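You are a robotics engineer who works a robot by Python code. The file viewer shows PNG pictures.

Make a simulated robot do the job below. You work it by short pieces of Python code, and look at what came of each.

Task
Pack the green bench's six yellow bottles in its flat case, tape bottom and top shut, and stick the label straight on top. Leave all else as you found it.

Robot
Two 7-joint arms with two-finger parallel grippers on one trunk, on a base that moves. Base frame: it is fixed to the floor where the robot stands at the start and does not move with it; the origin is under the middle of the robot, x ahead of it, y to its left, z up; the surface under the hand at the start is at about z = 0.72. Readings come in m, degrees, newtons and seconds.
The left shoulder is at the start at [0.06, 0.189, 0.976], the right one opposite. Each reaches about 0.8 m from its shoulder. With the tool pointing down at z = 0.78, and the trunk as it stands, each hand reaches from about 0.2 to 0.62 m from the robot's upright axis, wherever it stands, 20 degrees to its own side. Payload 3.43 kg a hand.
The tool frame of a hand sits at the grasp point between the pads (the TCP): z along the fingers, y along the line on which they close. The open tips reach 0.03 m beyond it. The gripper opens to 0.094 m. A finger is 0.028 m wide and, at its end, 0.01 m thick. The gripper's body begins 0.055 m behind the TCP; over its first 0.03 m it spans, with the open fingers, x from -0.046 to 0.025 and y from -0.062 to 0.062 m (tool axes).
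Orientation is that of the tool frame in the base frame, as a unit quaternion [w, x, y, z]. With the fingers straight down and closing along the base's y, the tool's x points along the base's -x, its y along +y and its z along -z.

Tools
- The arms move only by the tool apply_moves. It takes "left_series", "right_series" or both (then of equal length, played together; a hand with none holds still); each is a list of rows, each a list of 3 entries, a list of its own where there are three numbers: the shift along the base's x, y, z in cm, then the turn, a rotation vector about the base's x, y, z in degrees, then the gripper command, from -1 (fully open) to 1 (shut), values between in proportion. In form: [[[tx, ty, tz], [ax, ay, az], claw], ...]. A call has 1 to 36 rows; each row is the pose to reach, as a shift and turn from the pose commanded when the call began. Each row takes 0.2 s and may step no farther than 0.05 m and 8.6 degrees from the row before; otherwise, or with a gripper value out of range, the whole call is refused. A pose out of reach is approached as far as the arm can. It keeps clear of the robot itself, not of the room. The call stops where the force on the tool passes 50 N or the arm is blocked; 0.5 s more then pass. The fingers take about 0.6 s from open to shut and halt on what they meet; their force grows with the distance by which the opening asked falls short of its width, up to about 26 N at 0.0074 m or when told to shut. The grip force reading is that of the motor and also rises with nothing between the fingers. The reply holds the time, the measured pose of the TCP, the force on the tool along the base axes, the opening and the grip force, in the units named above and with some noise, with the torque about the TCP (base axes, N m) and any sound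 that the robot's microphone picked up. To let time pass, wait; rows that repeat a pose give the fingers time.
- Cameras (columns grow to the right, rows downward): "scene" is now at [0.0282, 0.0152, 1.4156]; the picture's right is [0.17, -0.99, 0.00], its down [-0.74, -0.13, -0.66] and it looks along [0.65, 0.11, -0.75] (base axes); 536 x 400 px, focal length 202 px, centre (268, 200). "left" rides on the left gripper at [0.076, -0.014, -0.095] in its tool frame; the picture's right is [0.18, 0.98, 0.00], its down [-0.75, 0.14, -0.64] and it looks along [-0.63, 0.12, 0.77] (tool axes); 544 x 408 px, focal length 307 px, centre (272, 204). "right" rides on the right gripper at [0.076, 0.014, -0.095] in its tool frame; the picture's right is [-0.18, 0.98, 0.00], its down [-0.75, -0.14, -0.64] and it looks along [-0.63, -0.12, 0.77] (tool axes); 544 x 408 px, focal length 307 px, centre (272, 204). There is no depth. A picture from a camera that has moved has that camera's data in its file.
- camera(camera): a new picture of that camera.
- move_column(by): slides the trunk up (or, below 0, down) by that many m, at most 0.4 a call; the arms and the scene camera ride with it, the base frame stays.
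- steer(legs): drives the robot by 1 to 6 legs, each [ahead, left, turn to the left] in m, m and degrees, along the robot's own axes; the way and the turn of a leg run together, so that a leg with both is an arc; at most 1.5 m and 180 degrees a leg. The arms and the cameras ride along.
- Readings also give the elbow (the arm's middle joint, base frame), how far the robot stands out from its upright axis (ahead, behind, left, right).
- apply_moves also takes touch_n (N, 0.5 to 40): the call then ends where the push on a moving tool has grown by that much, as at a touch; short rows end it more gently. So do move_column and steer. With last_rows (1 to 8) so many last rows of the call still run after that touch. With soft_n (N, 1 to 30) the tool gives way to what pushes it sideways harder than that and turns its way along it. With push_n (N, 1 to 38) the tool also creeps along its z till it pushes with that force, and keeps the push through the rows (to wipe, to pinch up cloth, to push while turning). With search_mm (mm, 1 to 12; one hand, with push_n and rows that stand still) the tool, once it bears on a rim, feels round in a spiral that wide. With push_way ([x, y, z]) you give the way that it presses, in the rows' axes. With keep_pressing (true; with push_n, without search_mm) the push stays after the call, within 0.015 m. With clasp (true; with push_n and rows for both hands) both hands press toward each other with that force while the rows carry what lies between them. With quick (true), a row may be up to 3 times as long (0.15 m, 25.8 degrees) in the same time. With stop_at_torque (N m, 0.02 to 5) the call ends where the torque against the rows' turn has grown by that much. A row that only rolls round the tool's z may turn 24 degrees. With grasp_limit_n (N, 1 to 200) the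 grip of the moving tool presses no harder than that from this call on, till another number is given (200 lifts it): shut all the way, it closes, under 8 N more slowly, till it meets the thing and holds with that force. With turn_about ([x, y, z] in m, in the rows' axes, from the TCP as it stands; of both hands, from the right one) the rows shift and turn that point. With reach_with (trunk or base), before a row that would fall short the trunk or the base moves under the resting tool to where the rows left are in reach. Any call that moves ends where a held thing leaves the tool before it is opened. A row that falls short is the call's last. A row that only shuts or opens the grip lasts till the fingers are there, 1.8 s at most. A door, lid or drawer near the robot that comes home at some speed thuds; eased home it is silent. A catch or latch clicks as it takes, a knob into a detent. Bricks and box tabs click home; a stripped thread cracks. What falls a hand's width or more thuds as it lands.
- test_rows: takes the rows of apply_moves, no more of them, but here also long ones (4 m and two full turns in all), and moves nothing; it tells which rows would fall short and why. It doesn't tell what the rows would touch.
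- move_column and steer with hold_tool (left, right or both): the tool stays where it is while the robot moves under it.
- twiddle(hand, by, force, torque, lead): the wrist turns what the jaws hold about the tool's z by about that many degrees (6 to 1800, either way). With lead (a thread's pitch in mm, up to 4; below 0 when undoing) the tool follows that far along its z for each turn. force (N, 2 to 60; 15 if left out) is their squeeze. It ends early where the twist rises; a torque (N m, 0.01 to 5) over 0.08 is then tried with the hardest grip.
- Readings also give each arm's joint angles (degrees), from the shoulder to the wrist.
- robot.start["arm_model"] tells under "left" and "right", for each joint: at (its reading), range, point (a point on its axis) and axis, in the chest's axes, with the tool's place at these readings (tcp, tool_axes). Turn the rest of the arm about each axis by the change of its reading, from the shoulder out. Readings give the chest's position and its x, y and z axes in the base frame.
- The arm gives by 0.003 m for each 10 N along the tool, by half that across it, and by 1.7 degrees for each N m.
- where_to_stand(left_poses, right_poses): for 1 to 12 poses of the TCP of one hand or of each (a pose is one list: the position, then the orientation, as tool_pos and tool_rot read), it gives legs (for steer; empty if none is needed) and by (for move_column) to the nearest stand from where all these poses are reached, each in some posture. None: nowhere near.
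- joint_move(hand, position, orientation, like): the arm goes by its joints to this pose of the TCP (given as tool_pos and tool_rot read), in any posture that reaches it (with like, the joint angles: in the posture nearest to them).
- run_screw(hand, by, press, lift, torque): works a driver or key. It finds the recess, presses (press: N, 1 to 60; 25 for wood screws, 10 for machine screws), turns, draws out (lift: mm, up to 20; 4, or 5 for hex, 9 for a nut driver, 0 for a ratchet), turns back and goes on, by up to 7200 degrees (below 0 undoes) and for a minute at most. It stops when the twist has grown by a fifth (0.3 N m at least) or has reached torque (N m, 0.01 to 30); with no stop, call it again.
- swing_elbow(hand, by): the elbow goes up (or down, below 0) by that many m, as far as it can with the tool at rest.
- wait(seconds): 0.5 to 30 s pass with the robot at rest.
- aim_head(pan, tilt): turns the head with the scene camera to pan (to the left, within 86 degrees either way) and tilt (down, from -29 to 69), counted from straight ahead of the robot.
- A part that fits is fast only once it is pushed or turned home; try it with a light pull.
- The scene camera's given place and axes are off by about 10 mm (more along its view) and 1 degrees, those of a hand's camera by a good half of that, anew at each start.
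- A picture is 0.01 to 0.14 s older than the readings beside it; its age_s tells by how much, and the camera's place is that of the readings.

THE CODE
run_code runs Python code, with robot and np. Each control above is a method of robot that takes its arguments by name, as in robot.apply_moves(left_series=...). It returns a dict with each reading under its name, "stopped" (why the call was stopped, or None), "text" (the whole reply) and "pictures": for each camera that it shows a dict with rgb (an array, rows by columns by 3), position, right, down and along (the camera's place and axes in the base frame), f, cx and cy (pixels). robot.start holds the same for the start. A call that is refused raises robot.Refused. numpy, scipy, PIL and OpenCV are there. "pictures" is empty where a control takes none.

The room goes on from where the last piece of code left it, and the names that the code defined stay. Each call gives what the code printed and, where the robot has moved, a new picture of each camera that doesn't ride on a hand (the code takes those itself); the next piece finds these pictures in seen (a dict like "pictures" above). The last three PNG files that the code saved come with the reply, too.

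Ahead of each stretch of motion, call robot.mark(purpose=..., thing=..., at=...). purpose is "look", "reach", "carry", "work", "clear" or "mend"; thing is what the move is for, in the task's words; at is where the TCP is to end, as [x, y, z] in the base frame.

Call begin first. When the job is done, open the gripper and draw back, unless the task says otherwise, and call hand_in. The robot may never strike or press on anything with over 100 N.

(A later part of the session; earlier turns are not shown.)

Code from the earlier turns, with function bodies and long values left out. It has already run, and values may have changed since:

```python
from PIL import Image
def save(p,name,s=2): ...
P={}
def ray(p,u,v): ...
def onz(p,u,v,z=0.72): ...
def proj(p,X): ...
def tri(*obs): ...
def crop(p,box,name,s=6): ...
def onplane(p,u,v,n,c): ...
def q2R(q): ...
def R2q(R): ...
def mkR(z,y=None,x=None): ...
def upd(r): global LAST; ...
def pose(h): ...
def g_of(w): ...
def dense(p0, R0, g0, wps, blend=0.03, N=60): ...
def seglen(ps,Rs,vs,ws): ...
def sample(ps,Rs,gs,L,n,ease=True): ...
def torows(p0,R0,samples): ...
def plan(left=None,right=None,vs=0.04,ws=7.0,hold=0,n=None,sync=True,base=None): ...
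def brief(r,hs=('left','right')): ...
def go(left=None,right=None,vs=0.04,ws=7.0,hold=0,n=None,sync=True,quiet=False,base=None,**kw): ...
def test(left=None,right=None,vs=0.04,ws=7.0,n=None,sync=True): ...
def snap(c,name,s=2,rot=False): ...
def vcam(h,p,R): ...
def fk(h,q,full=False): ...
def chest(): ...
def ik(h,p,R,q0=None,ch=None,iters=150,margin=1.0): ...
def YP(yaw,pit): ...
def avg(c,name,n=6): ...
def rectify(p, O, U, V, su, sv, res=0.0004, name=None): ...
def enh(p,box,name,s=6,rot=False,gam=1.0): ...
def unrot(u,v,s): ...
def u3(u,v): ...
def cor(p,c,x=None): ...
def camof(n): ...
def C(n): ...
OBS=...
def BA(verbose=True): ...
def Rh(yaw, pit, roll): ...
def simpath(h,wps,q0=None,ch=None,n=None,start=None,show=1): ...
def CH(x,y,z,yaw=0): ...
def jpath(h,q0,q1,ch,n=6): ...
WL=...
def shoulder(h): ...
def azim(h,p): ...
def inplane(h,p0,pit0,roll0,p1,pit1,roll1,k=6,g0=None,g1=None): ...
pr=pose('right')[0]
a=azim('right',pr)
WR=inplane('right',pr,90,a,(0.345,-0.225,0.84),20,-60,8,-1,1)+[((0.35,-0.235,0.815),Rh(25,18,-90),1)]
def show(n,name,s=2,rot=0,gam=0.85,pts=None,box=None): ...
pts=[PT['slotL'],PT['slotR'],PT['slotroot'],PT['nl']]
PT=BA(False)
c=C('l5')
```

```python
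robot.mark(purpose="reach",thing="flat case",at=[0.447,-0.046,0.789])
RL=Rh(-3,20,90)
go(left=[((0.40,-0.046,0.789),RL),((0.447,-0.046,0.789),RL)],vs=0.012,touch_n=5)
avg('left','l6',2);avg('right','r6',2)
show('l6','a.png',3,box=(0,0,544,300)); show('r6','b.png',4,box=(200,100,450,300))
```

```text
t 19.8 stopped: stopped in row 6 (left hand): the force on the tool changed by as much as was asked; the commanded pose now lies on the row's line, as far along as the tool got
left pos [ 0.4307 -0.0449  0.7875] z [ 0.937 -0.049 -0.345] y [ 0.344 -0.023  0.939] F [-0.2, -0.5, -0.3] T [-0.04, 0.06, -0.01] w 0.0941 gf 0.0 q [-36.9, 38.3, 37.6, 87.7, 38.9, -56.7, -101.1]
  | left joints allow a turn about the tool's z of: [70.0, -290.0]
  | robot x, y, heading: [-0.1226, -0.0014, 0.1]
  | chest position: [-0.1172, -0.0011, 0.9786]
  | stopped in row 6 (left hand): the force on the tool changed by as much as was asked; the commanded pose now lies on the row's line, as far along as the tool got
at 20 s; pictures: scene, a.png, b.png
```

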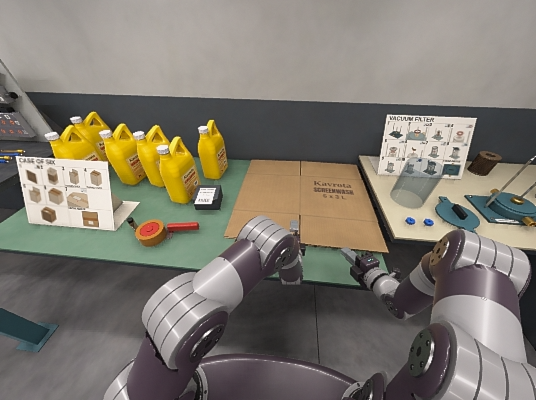

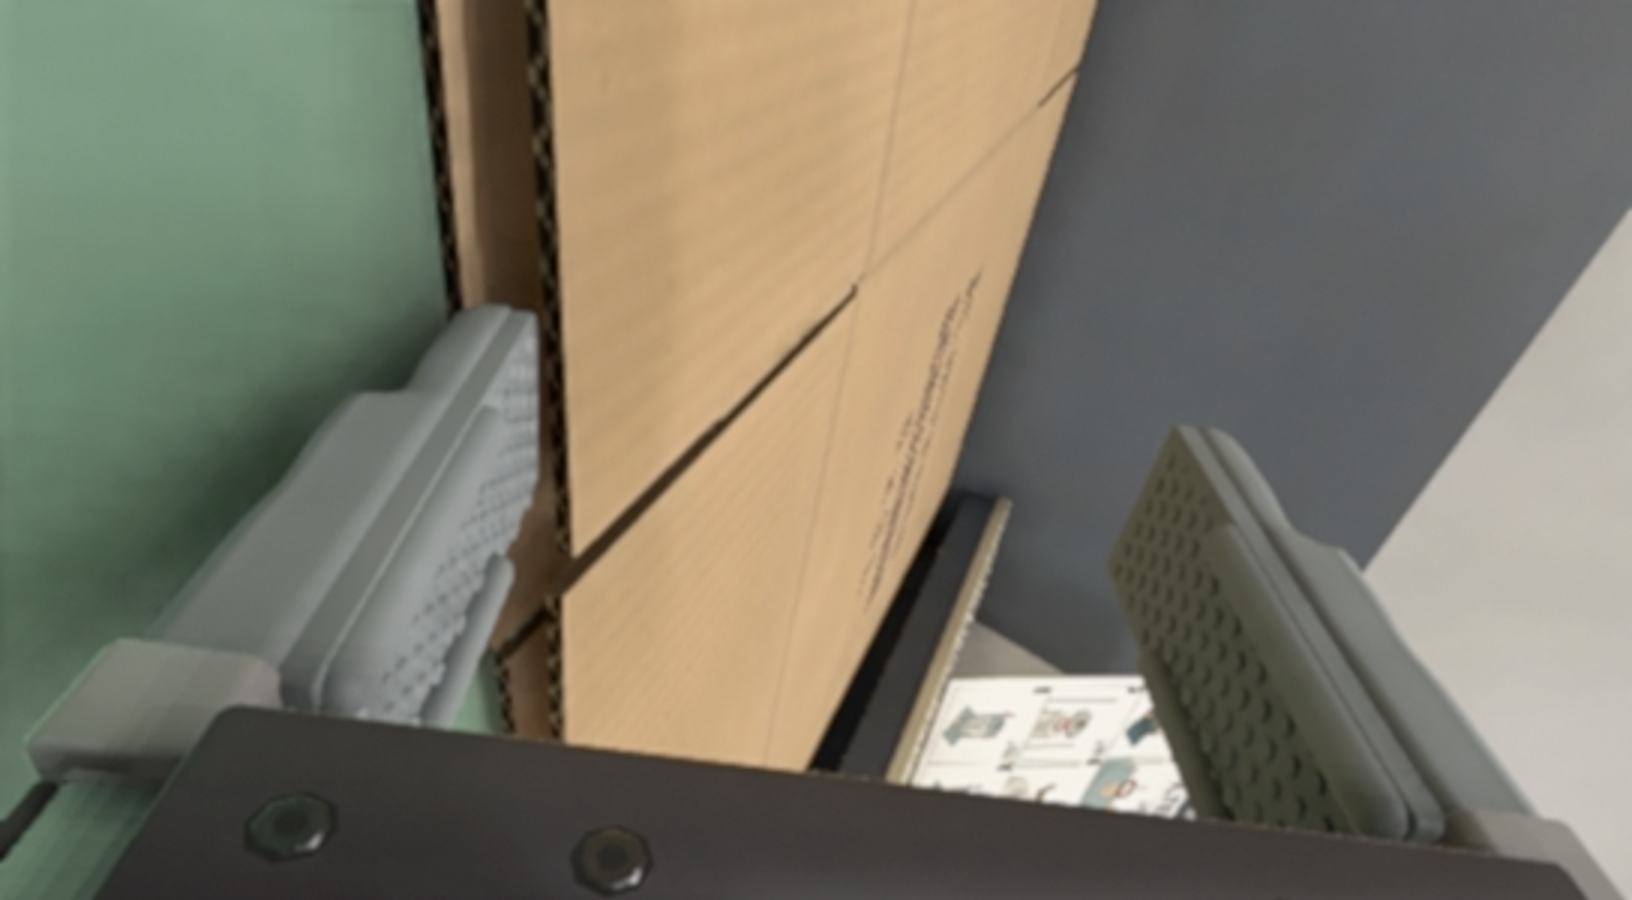

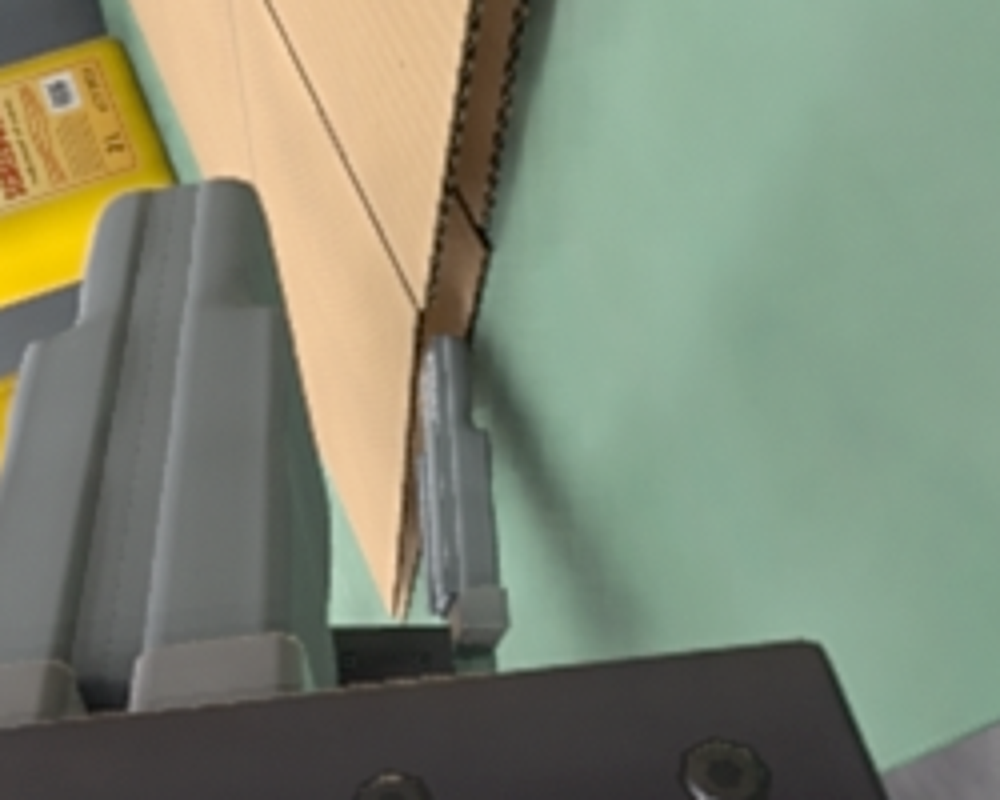

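```python
c=C('l6'); d=C('r6')
print('slotL',onz(c,573/3,554/3,0.7392),'slotR',tri((c,563/3,597/3),(d,200+424/4,100+310/4)),'root',onz(c,857/3,290/3,0.7383))
print('floorC',tri((c,499/3,652/3),(d,200+487/4,100+246/4)))
p,R=pose('left'); print('tip',p+R.apply([0.014,-0.047,0.03]),p+R.apply([-0.014,-0.047,0.03]), proj(d,p+R.apply([-0.014,-0.047,0.03])), 200+432/4,100+340/4)
```

```text
slotL [ 0.4396 -0.0704  0.7392] slotR (array([ 0.4373, -0.0785,  0.7384]), [array([-0.1,  0. ]), array([-0.1, -0. ])]) root [ 0.5957 -0.0812  0.7383]
floorC (array([ 0.4374, -0.0997,  0.7234]), [array([-1.1,  0.1]), array([-0.6, -0.2])])
tip [ 0.4434 -0.0313  0.7331] [ 0.4419 -0.0593  0.733 ] [307.6548 181.653 ] 308.0 185.0
at 20 s; pictures: none, as the robot has not moved
```

```python
robot.mark(purpose="reach",thing="flat case",at=[0.465,-0.043,0.796])
go(left=[((0.432,-0.045,0.790),RL),((0.445,-0.044,0.7915),RL),((0.465,-0.043,0.797),RL)],vs=0.008,touch_n=6)
avg('left','l7',2);avg('right','r7',2)
show('l7','a.png',2,box=(0,0,544,300)); show('r7','b.png',4,box=(200,100,450,300))
```

```text
t 20.9 stopped: stopped in row 2 (left hand): the force on the tool changed by as much as was asked; the commanded pose now lies on the row's line, as far along as the tool got
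left pos [ 0.4338 -0.0462  0.7888] z [ 0.938 -0.051 -0.343] y [ 0.342 -0.019  0.939] F [0.3, 0.0, 0.6] T [0.0, 0.01, 0.01] w 0.0941 gf 0.2 q [-36.8, 38.3, 37.3, 87.4, 38.7, -56.2, -101.1]
  | left joints allow a turn about the tool's z of: [70.0, -290.0]
  | robot x, y, heading: [-0.1226, -0.0014, 0.1]
  | chest position: [-0.1172, -0.0011, 0.9786]
  | stopped in row 2 (left hand): the force on the tool changed by as much as was asked; the commanded pose now lies on the row's line, as far along as the tool got
at 21 s; pictures: scene, a.png, b.png
```

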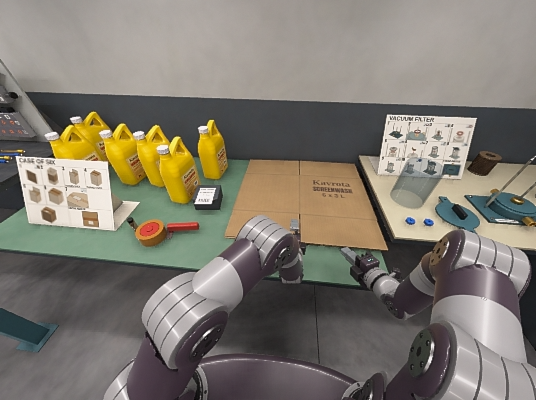

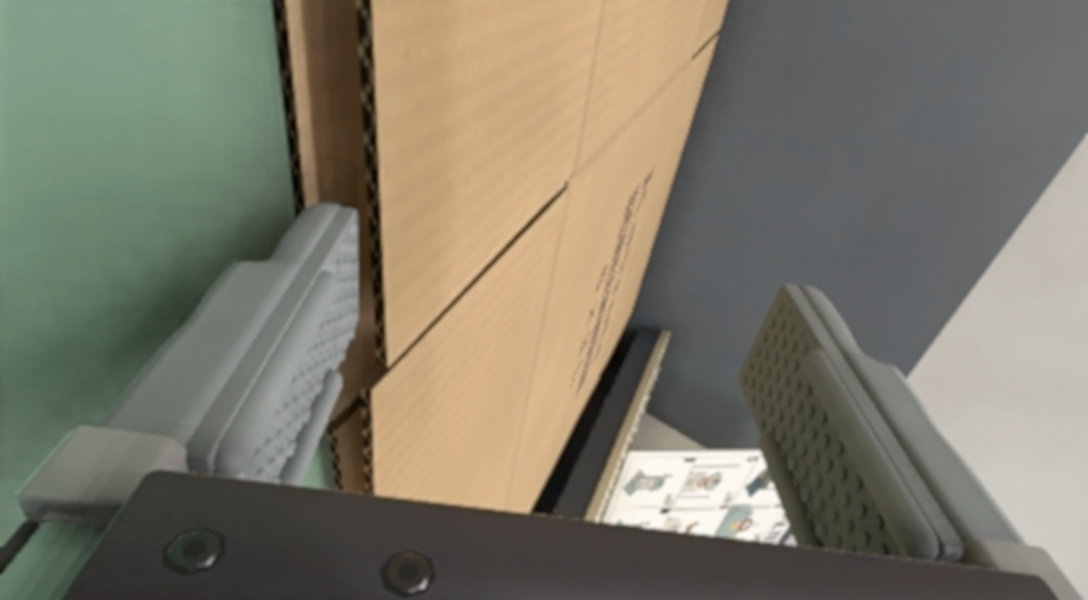

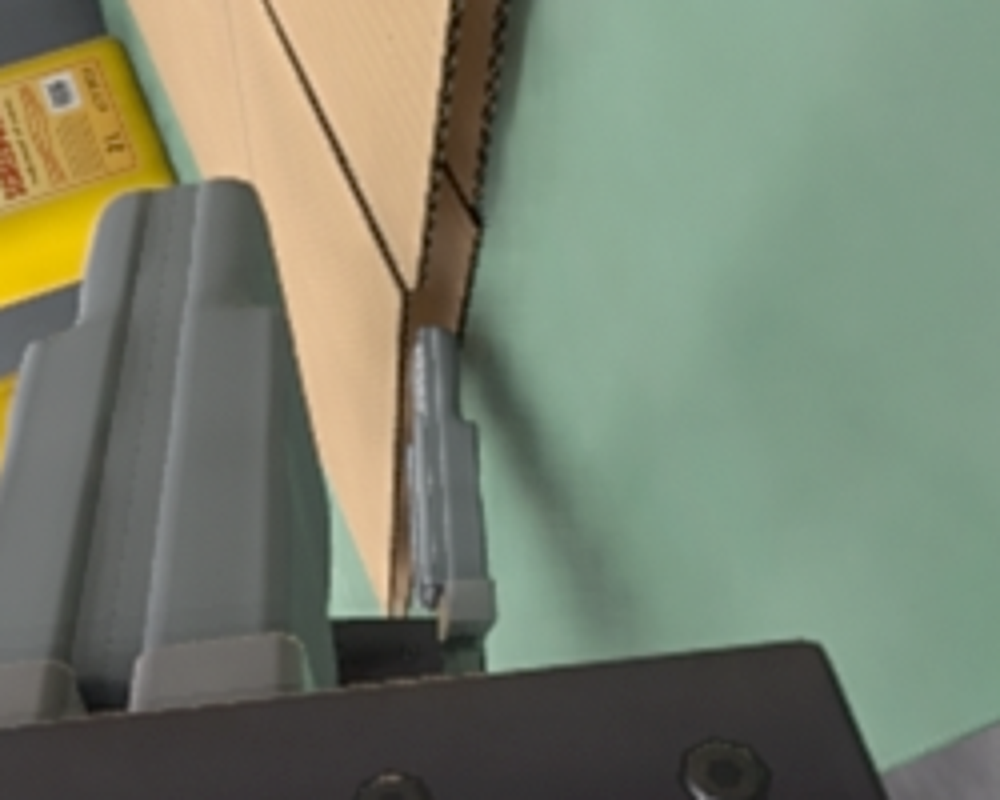

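```python
p,R=pose('left')
robot.mark(purpose="work",thing="flat case",at=list(p+[0.035,0,0.03]))
go(left=[(p+[0.001,0,0.008],RL),(p+[0.014,0.001,0.018],RL),(p+[0.035,0.002,0.03],RL)],vs=0.008,touch_n=10)
avg('left','l8',2);avg('right','r8',2)
show('l8','a.png',2,box=(0,0,544,300)); show('r8','b.png',3,box=(100,0,500,300))
```

```text
t 22.6 stopped: stopped in row 4 (left hand): the force on the tool changed by as much as was asked; the commanded pose now lies on the row's line, as far along as the tool got
left pos [ 0.4425 -0.0451  0.8055] z [ 0.936 -0.046 -0.348] y [ 0.348 -0.014  0.937] F [-0.3, 0.6, 0.3] T [0.0, 0.0, -0.02] w 0.0941 gf 0.0 q [-36.0, 36.8, 35.9, 87.8, 39.5, -53.9, -102.8]
  | left joints allow a turn about the tool's z of: [70.0, -290.0]
  | robot x, y, heading: [-0.1225, -0.0014, 0.1]
  | chest position: [-0.1171, -0.0011, 0.9786]
  | stopped in row 4 (left hand): the force on the tool changed by as much as was asked; the commanded pose now lies on the row's line, as far along as the tool got
at 23 s; pictures: scene, a.png, b.png
```

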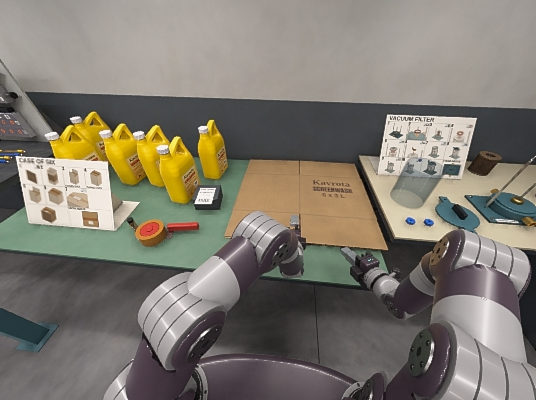

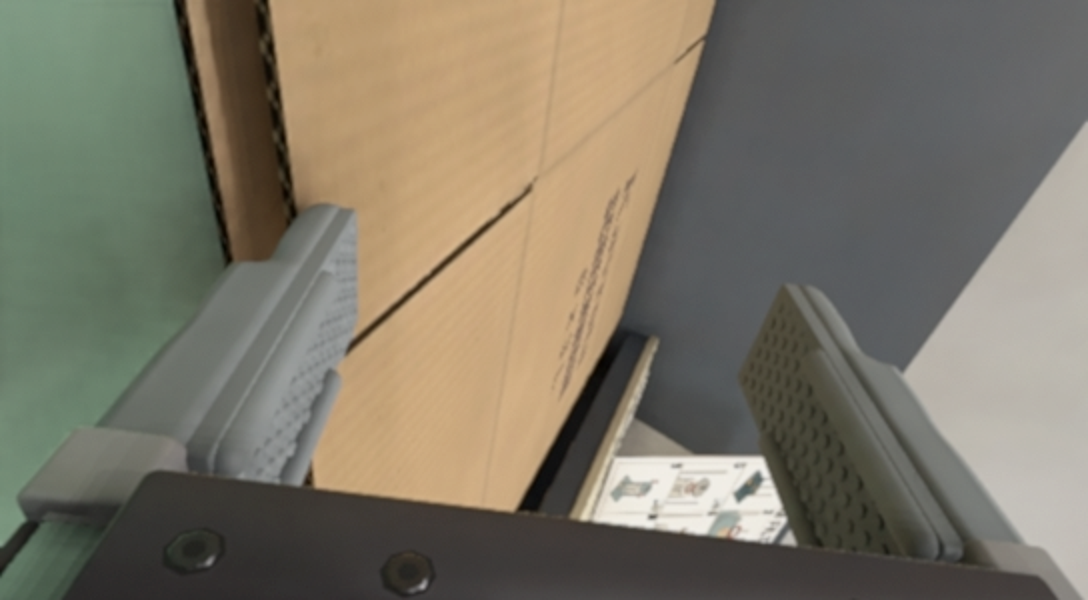

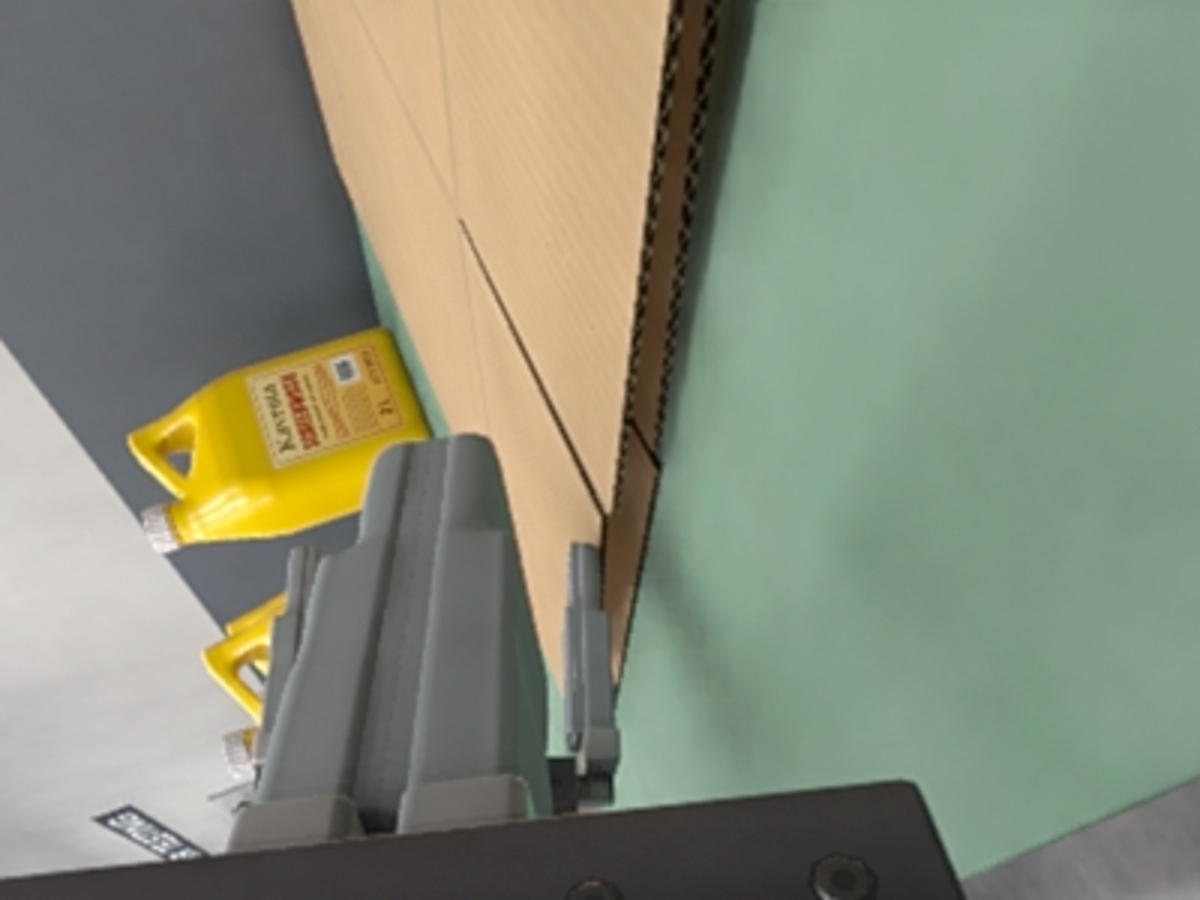

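```python
show('l7','a.png',10,box=(120,70,220,200),gam=0.7); show('r7','b.png',14,box=(275,140,345,230),gam=0.7)
c=C('l8'); d=C('r8')
print('slotR',onz(d,100+604/3,514/3,0.7392),'root',tri((c,532/2,185/2),(d,100+461/3,220/3)),'floorC',onz(d,100+657/3,464/3,0.7234))
c=C('l7'); d=C('r7')
print('slotL',tri((c,387/2,367/2),(d,200+403/4,100+293/4)),'slotR',tri((c,373/2,388/2),(d,200+415/4,100+290/4)),'floorC',tri((c,330/2,426/2),(d,200+477/4,100+224/4)))
```

```text
slotR [ 0.4474 -0.0764  0.7392] root (array([ 0.6046, -0.0793,  0.738 ]), [array([0.5, 0.1]), array([ 0.3, -0. ])]) floorC [ 0.4435 -0.1033  0.7234]
slotL (array([ 0.4469, -0.0741,  0.7406]), [array([-1. , -0.1]), array([-0.5, -0.1])]) slotR (array([ 0.4434, -0.0796,  0.7388]), [array([-0.7, -0. ]), array([-0.3, -0.1])]) floorC (array([ 0.4436, -0.1013,  0.7237]), [array([-1.3,  0. ]), array([-0.7, -0.2])])
at 23 s; pictures: a.png, b.png
```

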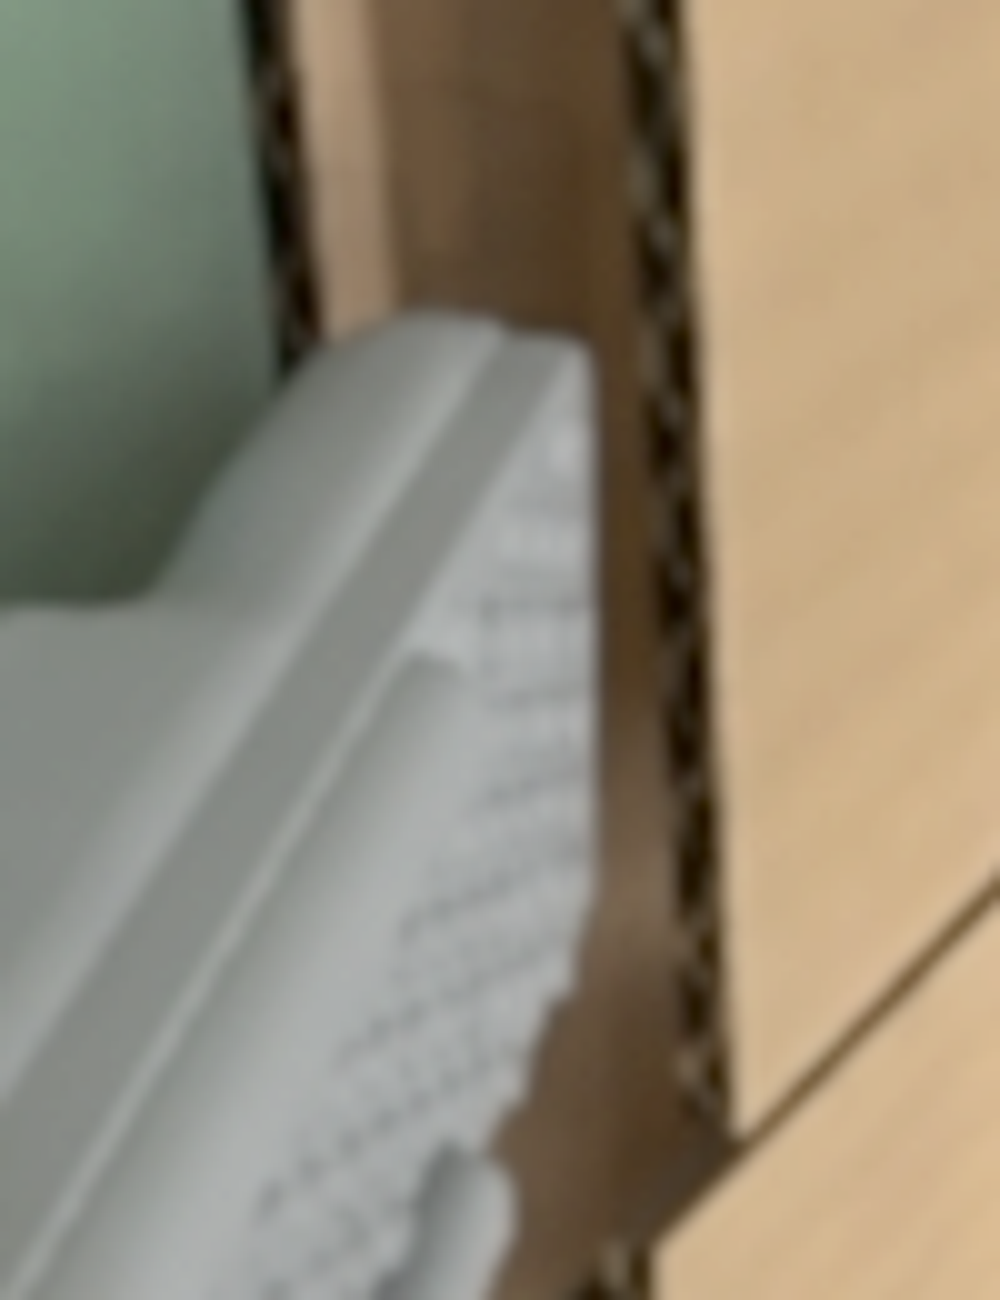

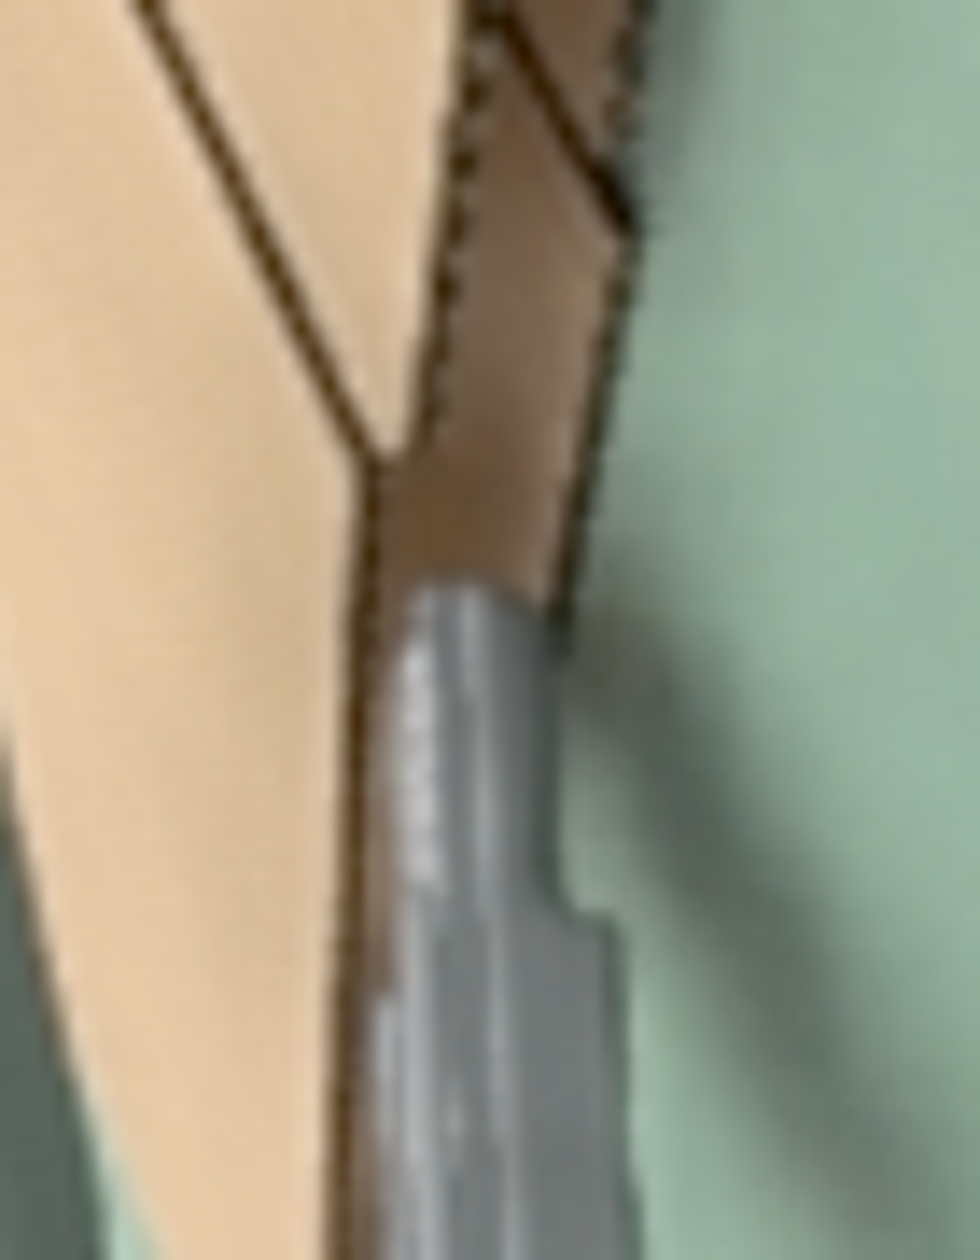

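```python
def tcp_for(pt,R,off): return np.array(pt,float)-R.apply(off)
TIPL=[0,-0.047,0.03]
RL=Rh(-2,30,90)
robot.mark(purpose="mend",thing="flat case",at=list(tcp_for((0.439,-0.048,0.735),RL,TIPL)))
go(left=[(tcp_for((0.436,-0.047,0.752),Rh(-2,25,90),TIPL),Rh(-2,25,90)),(tcp_for((0.438,-0.048,0.735),RL,TIPL),RL)],vs=0.012,ws=4,hold=1)
p,R=pose('left'); print('tip',p+R.apply(TIPL))
avg('left','l9',2);avg('right','r9',2)
show('l9','a.png',8,box=(120,70,240,220),gam=0.7); show('r9','b.png',12,box=(275,140,355,230),gam=0.7)
```

```text
t 23.6 stopped: None
left pos [ 0.4356 -0.0478  0.7914] z [ 0.871 -0.031 -0.49 ] y [ 0.489 -0.014  0.872] F [0.6, -0.8, 0.6] T [-0.01, -0.01, 0.03] w 0.0941 gf 0.0 q [-36.1, 36.7, 32.9, 88.5, 44.9, -43.7, -107.3]
  | left joints allow a turn about the tool's z of: [60.0, -310.0]
  | robot x, y, heading: [-0.1227, -0.0014, 0.1]
  | chest position: [-0.117, -0.0011, 0.9786]
tip [ 0.4387 -0.0481  0.7357]
at 24 s; pictures: scene, a.png, b.png
```

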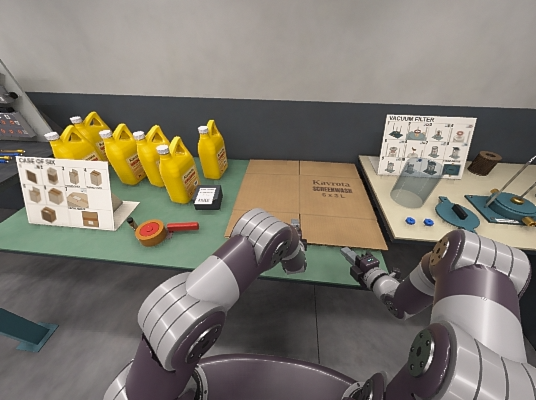

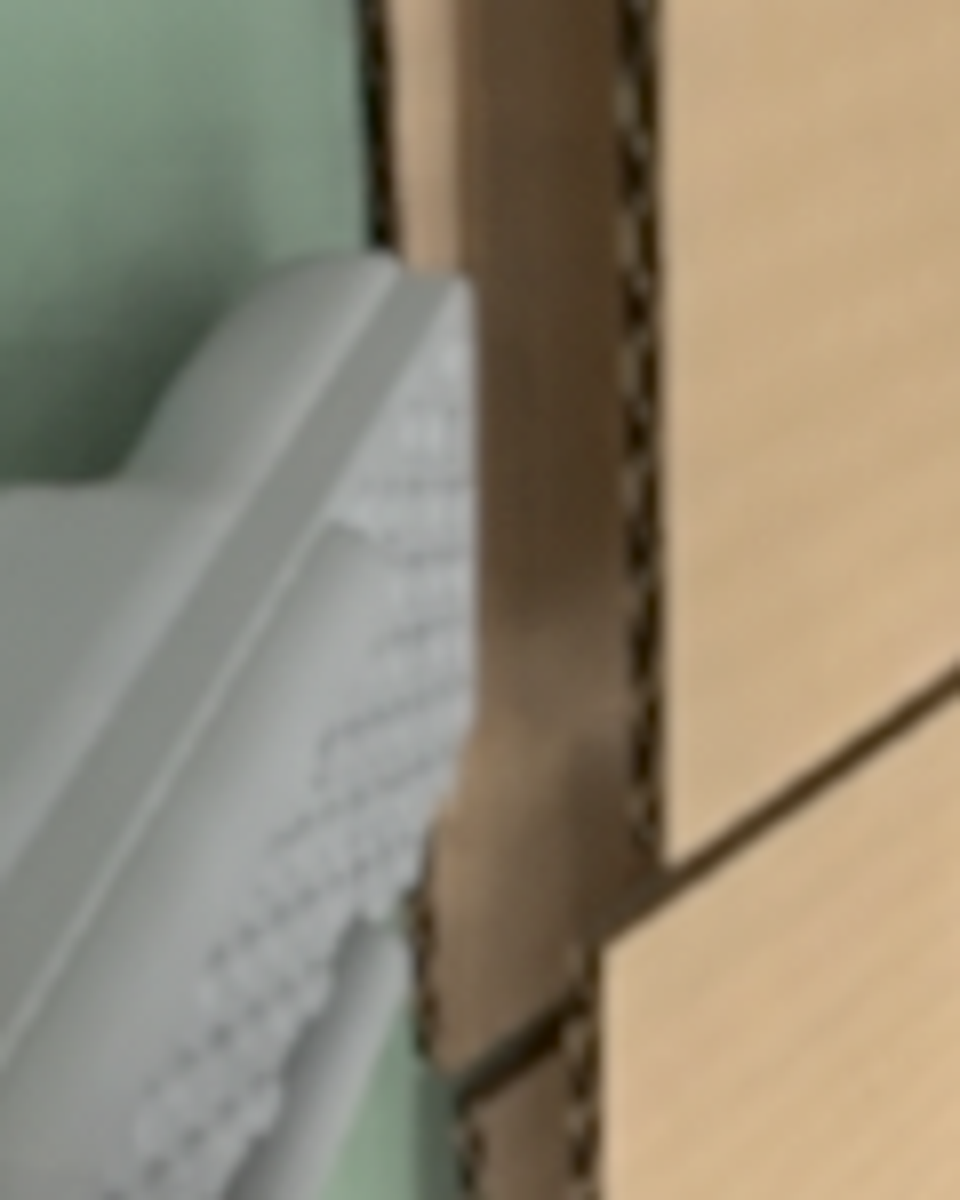

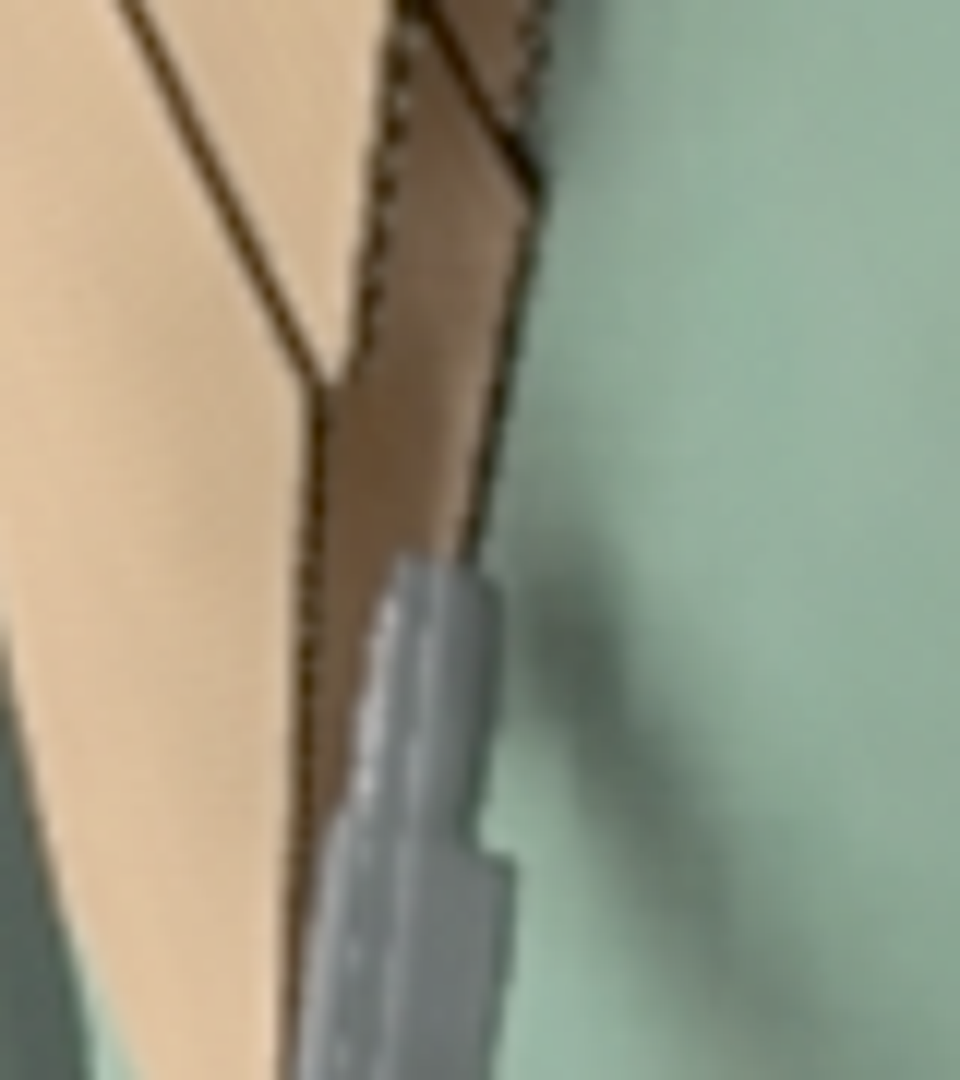

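```python
c=C('l9'); d=C('r9')
print('slotL',tri((c,120+667/8,70+863/8),(d,275+308/12,140+385/12)),'slotR',tri((c,120+605/8,70+948/8),(d,275+343/12,140+380/12)),'floorC',tri((c,120+446/8,70+1070/8),(d,275+527/12,140+195/12)))
print('tip',tri((c,178.8,159.2),(d,275+397/12,140+555/12)), p+R.apply([-0.014,-0.047,0.03]))
```

```text
slotL (array([ 0.4481, -0.0746,  0.7398]), [array([-0.8, -0.1]), array([-0.4, -0.1])]) slotR (array([ 0.4441, -0.0802,  0.7383]), [array([-0.4, -0.1]), array([-0.2, -0.1])]) floorC (array([ 0.4442, -0.1   ,  0.7232]), [array([-0.9, -0.1]), array([-0.5, -0.2])])
tip (array([ 0.4365, -0.0595,  0.7348]), [array([-0.2, -0. ]), array([-0.1, -0. ])]) [ 0.4383 -0.0621  0.7358]
at 24 s; pictures: none, as the robot has not moved
```

```python
p,R=pose('left'); tip=p+R.apply(TIPL)
robot.mark(purpose="reach",thing="flat case",at=list(p+[0.02,0,0]))
r=go(left=[(p+[0.012,0,-0.0005],R),(p+[0.020,0,0.0],R)],vs=0.005,touch_n=8)
p,R=pose('left'); print('tip',p+R.apply(TIPL))
avg('left','l10',2);avg('right','r10',2)
show('l10','a.png',8,box=(120,70,240,220),gam=0.7); show('r10','b.png',12,box=(275,140,355,230),gam=0.7)
```

```text
t 25.0 stopped: None
left pos [ 0.4555 -0.0485  0.7892] z [ 0.869 -0.033 -0.493] y [ 0.493 -0.017  0.87 ] F [-1.2, -0.1, -0.8] T [0.03, 0.09, 0.0] w 0.0941 gf 0.1 q [-34.4, 39.2, 31.0, 85.4, 44.9, -41.3, -109.4]
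  | left joints allow a turn about the tool's z of: [60.0, -320.0]
  | robot x, y, heading: [-0.1227, -0.0014, 0.1]
  | chest position: [-0.1172, -0.0012, 0.9786]
tip [ 0.4584 -0.0487  0.7335]
at 25 s; pictures: scene, a.png, b.png
```

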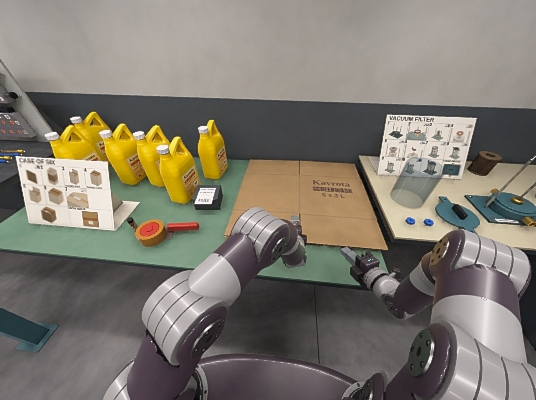

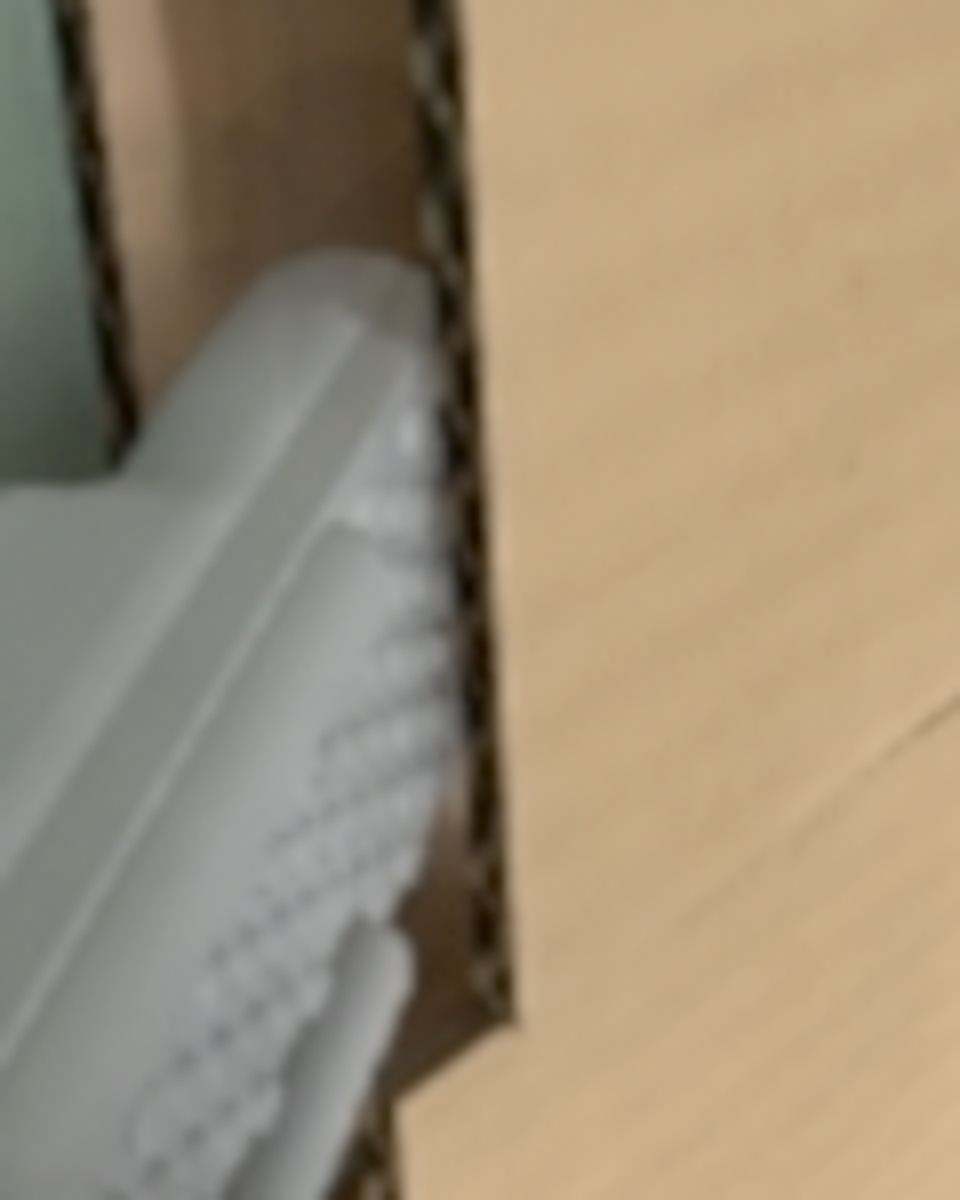

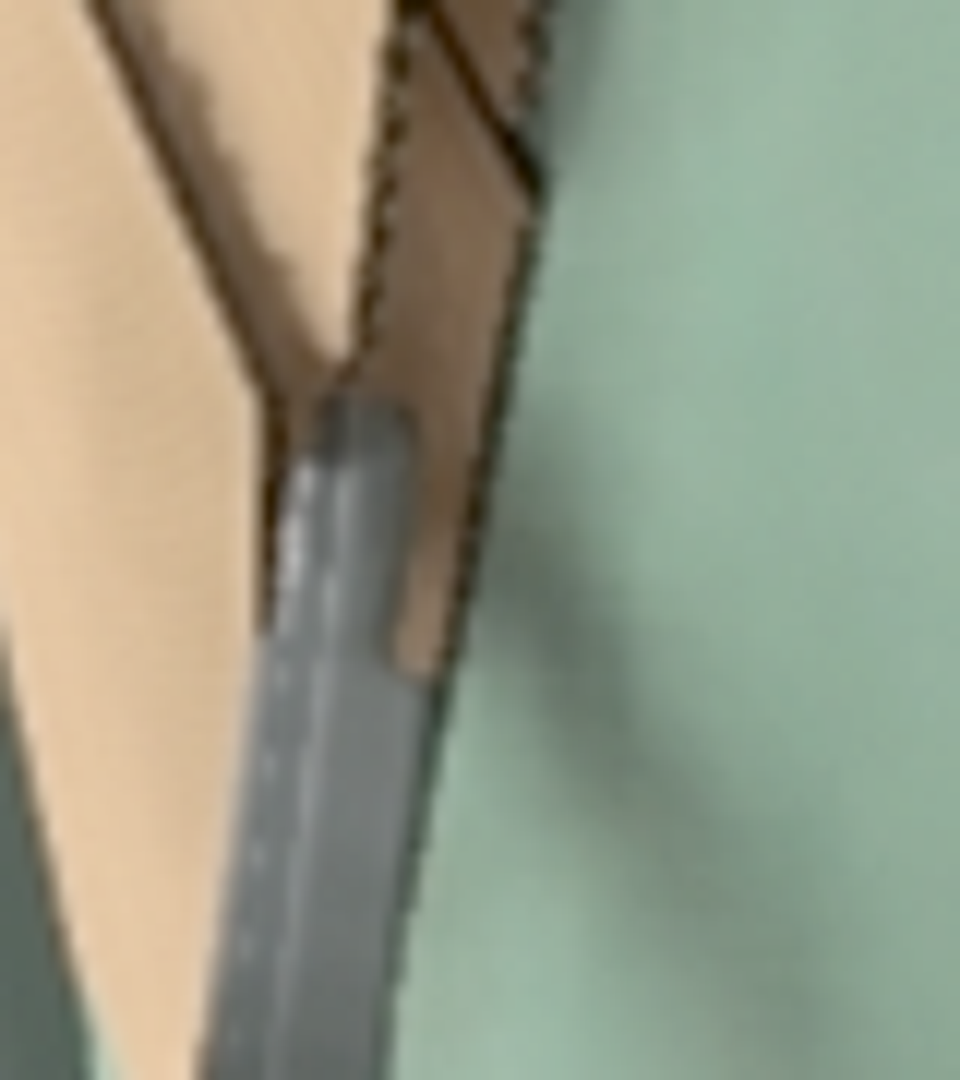

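```python
robot.mark(purpose="reach",thing="flat case",at=[0.472,-0.046,0.785])
Ra=Rh(-2,20,90); Rb=Rh(-2,14,90)
r=go(left=[(tcp_for((0.466,-0.048,0.744),Ra,TIPL),Ra),(tcp_for((0.497,-0.047,0.752),Rb,TIPL),Rb)],vs=0.01,ws=4,touch_n=12)
if not r['stopped']:
    r=go(left=[((0.474,-0.046,0.783),Rb,1)],n=5,hold=1)
avg('left','l11',2);avg('right','r11',2)
show('l11','a.png',2); show('r11','b.png',2,rot=90)
```

```text
t 26.8 stopped: stopped in row 5 (left hand): the force on the tool changed by as much as was asked; the commanded pose now lies on the row's line, as far along as the tool got
left pos [ 0.4591 -0.0466  0.801 ] z [ 0.951 -0.028 -0.309] y [ 0.309 -0.008  0.951] F [-3.0, -1.7, -1.6] T [-0.09, 0.12, 0.05] w 0.0941 gf 0.0 q [-35.3, 40.9, 34.8, 83.5, 39.7, -55.5, -103.5]
  | left joints allow a turn about the tool's z of: [70.0, -300.0]
  | robot x, y, heading: [-0.1225, -0.0014, 0.1]
  | chest position: [-0.1174, -0.0012, 0.9786]
  | stopped in row 5 (left hand): the force on the tool changed by as much as was asked; the commanded pose now lies on the row's line, as far along as the tool got
at 27 s; pictures: scene, a.png, b.png
```

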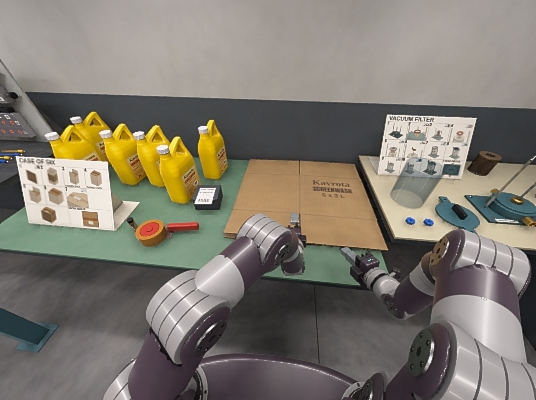

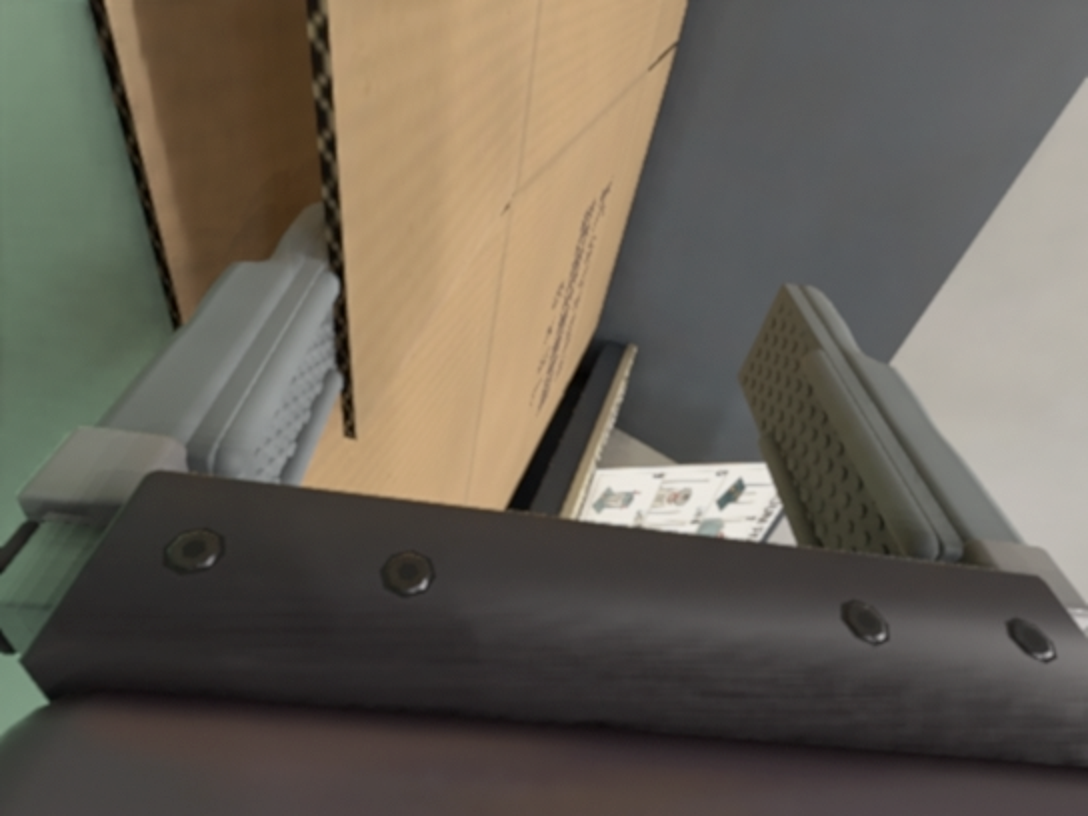

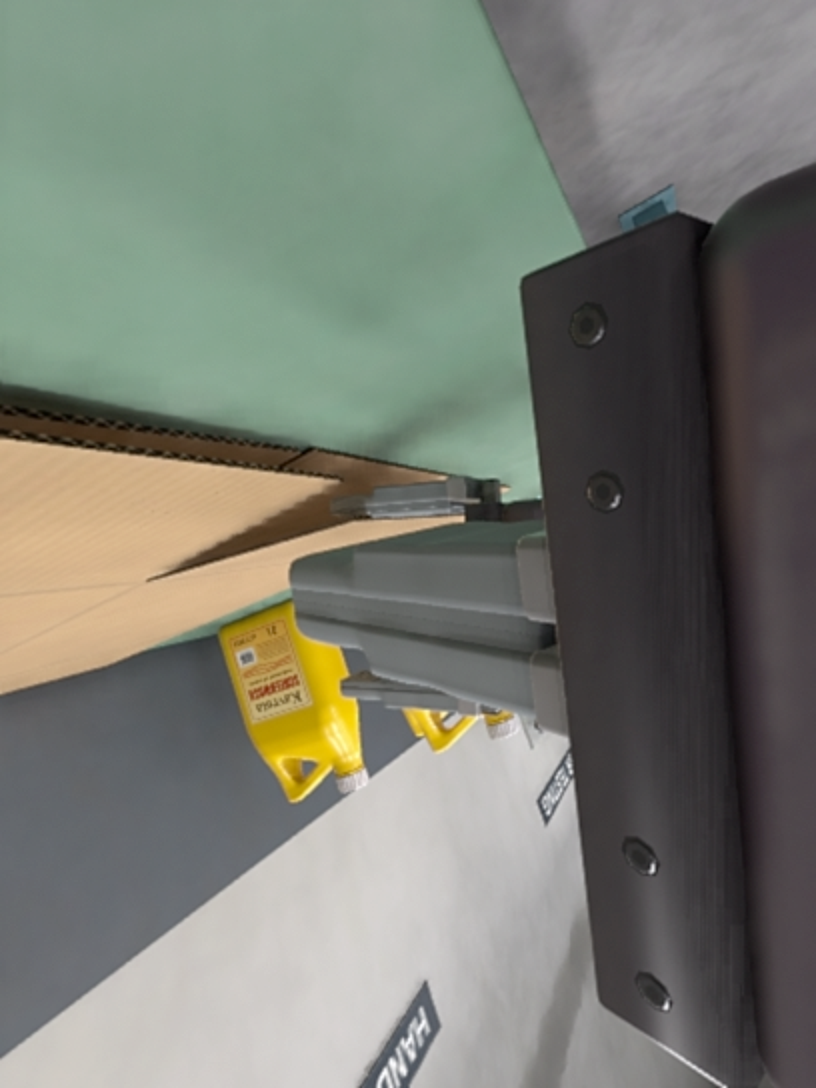

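```python
Ra=Rh(-2,9,90); Rb=Rh(-2,15,90)
r=go(left=[(tcp_for((0.474,-0.047,0.772),Ra,TIPL),Ra),(tcp_for((0.499,-0.047,0.774),Ra,TIPL),Ra)],vs=0.01,ws=4,touch_n=12)
if not r['stopped']:
    r=go(left=[((0.474,-0.046,0.783),Rb,1)],n=5,hold=2)
avg('left','l11',2);avg('right','r11',2)
show('l11','a.png',2,rot=90); show('r11','b.png',2,rot=-90)
```

```text
t 29.1 stopped: None
left pos [ 0.477  -0.0445  0.8255] z [ 0.988 -0.032 -0.151] y [ 0.151 -0.009  0.989] F [-2.4, -0.4, -3.0] T [-0.03, 0.05, 0.0] w 0.0941 gf 0.1 q [-34.3, 42.6, 35.3, 80.6, 36.1, -63.5, -102.8]
  | left joints allow a turn about the tool's z of: [70.0, -280.0]
  | robot x, y, heading: [-0.1226, -0.0014, 0.1]
  | chest position: [-0.1171, -0.0012, 0.9786]
t 31.0 stopped: None
left pos [ 0.4742 -0.0462  0.7817] z [ 0.968 -0.037 -0.25 ] y [ 0.25  -0.007  0.968] F [0.3, -0.5, 0.5] T [-0.08, -0.14, 0.0] w 0.0073 gf 25.7 q [-34.2, 46.9, 34.8, 78.2, 36.7, -59.0, -101.9]
  | left joints allow a turn about the tool's z of: [70.0, -280.0]
  | robot x, y, heading: [-0.1226, -0.0014, 0.1]
  | chest position: [-0.1172, -0.0011, 0.9786]
at 31 s; pictures: scene, a.png, b.png
```

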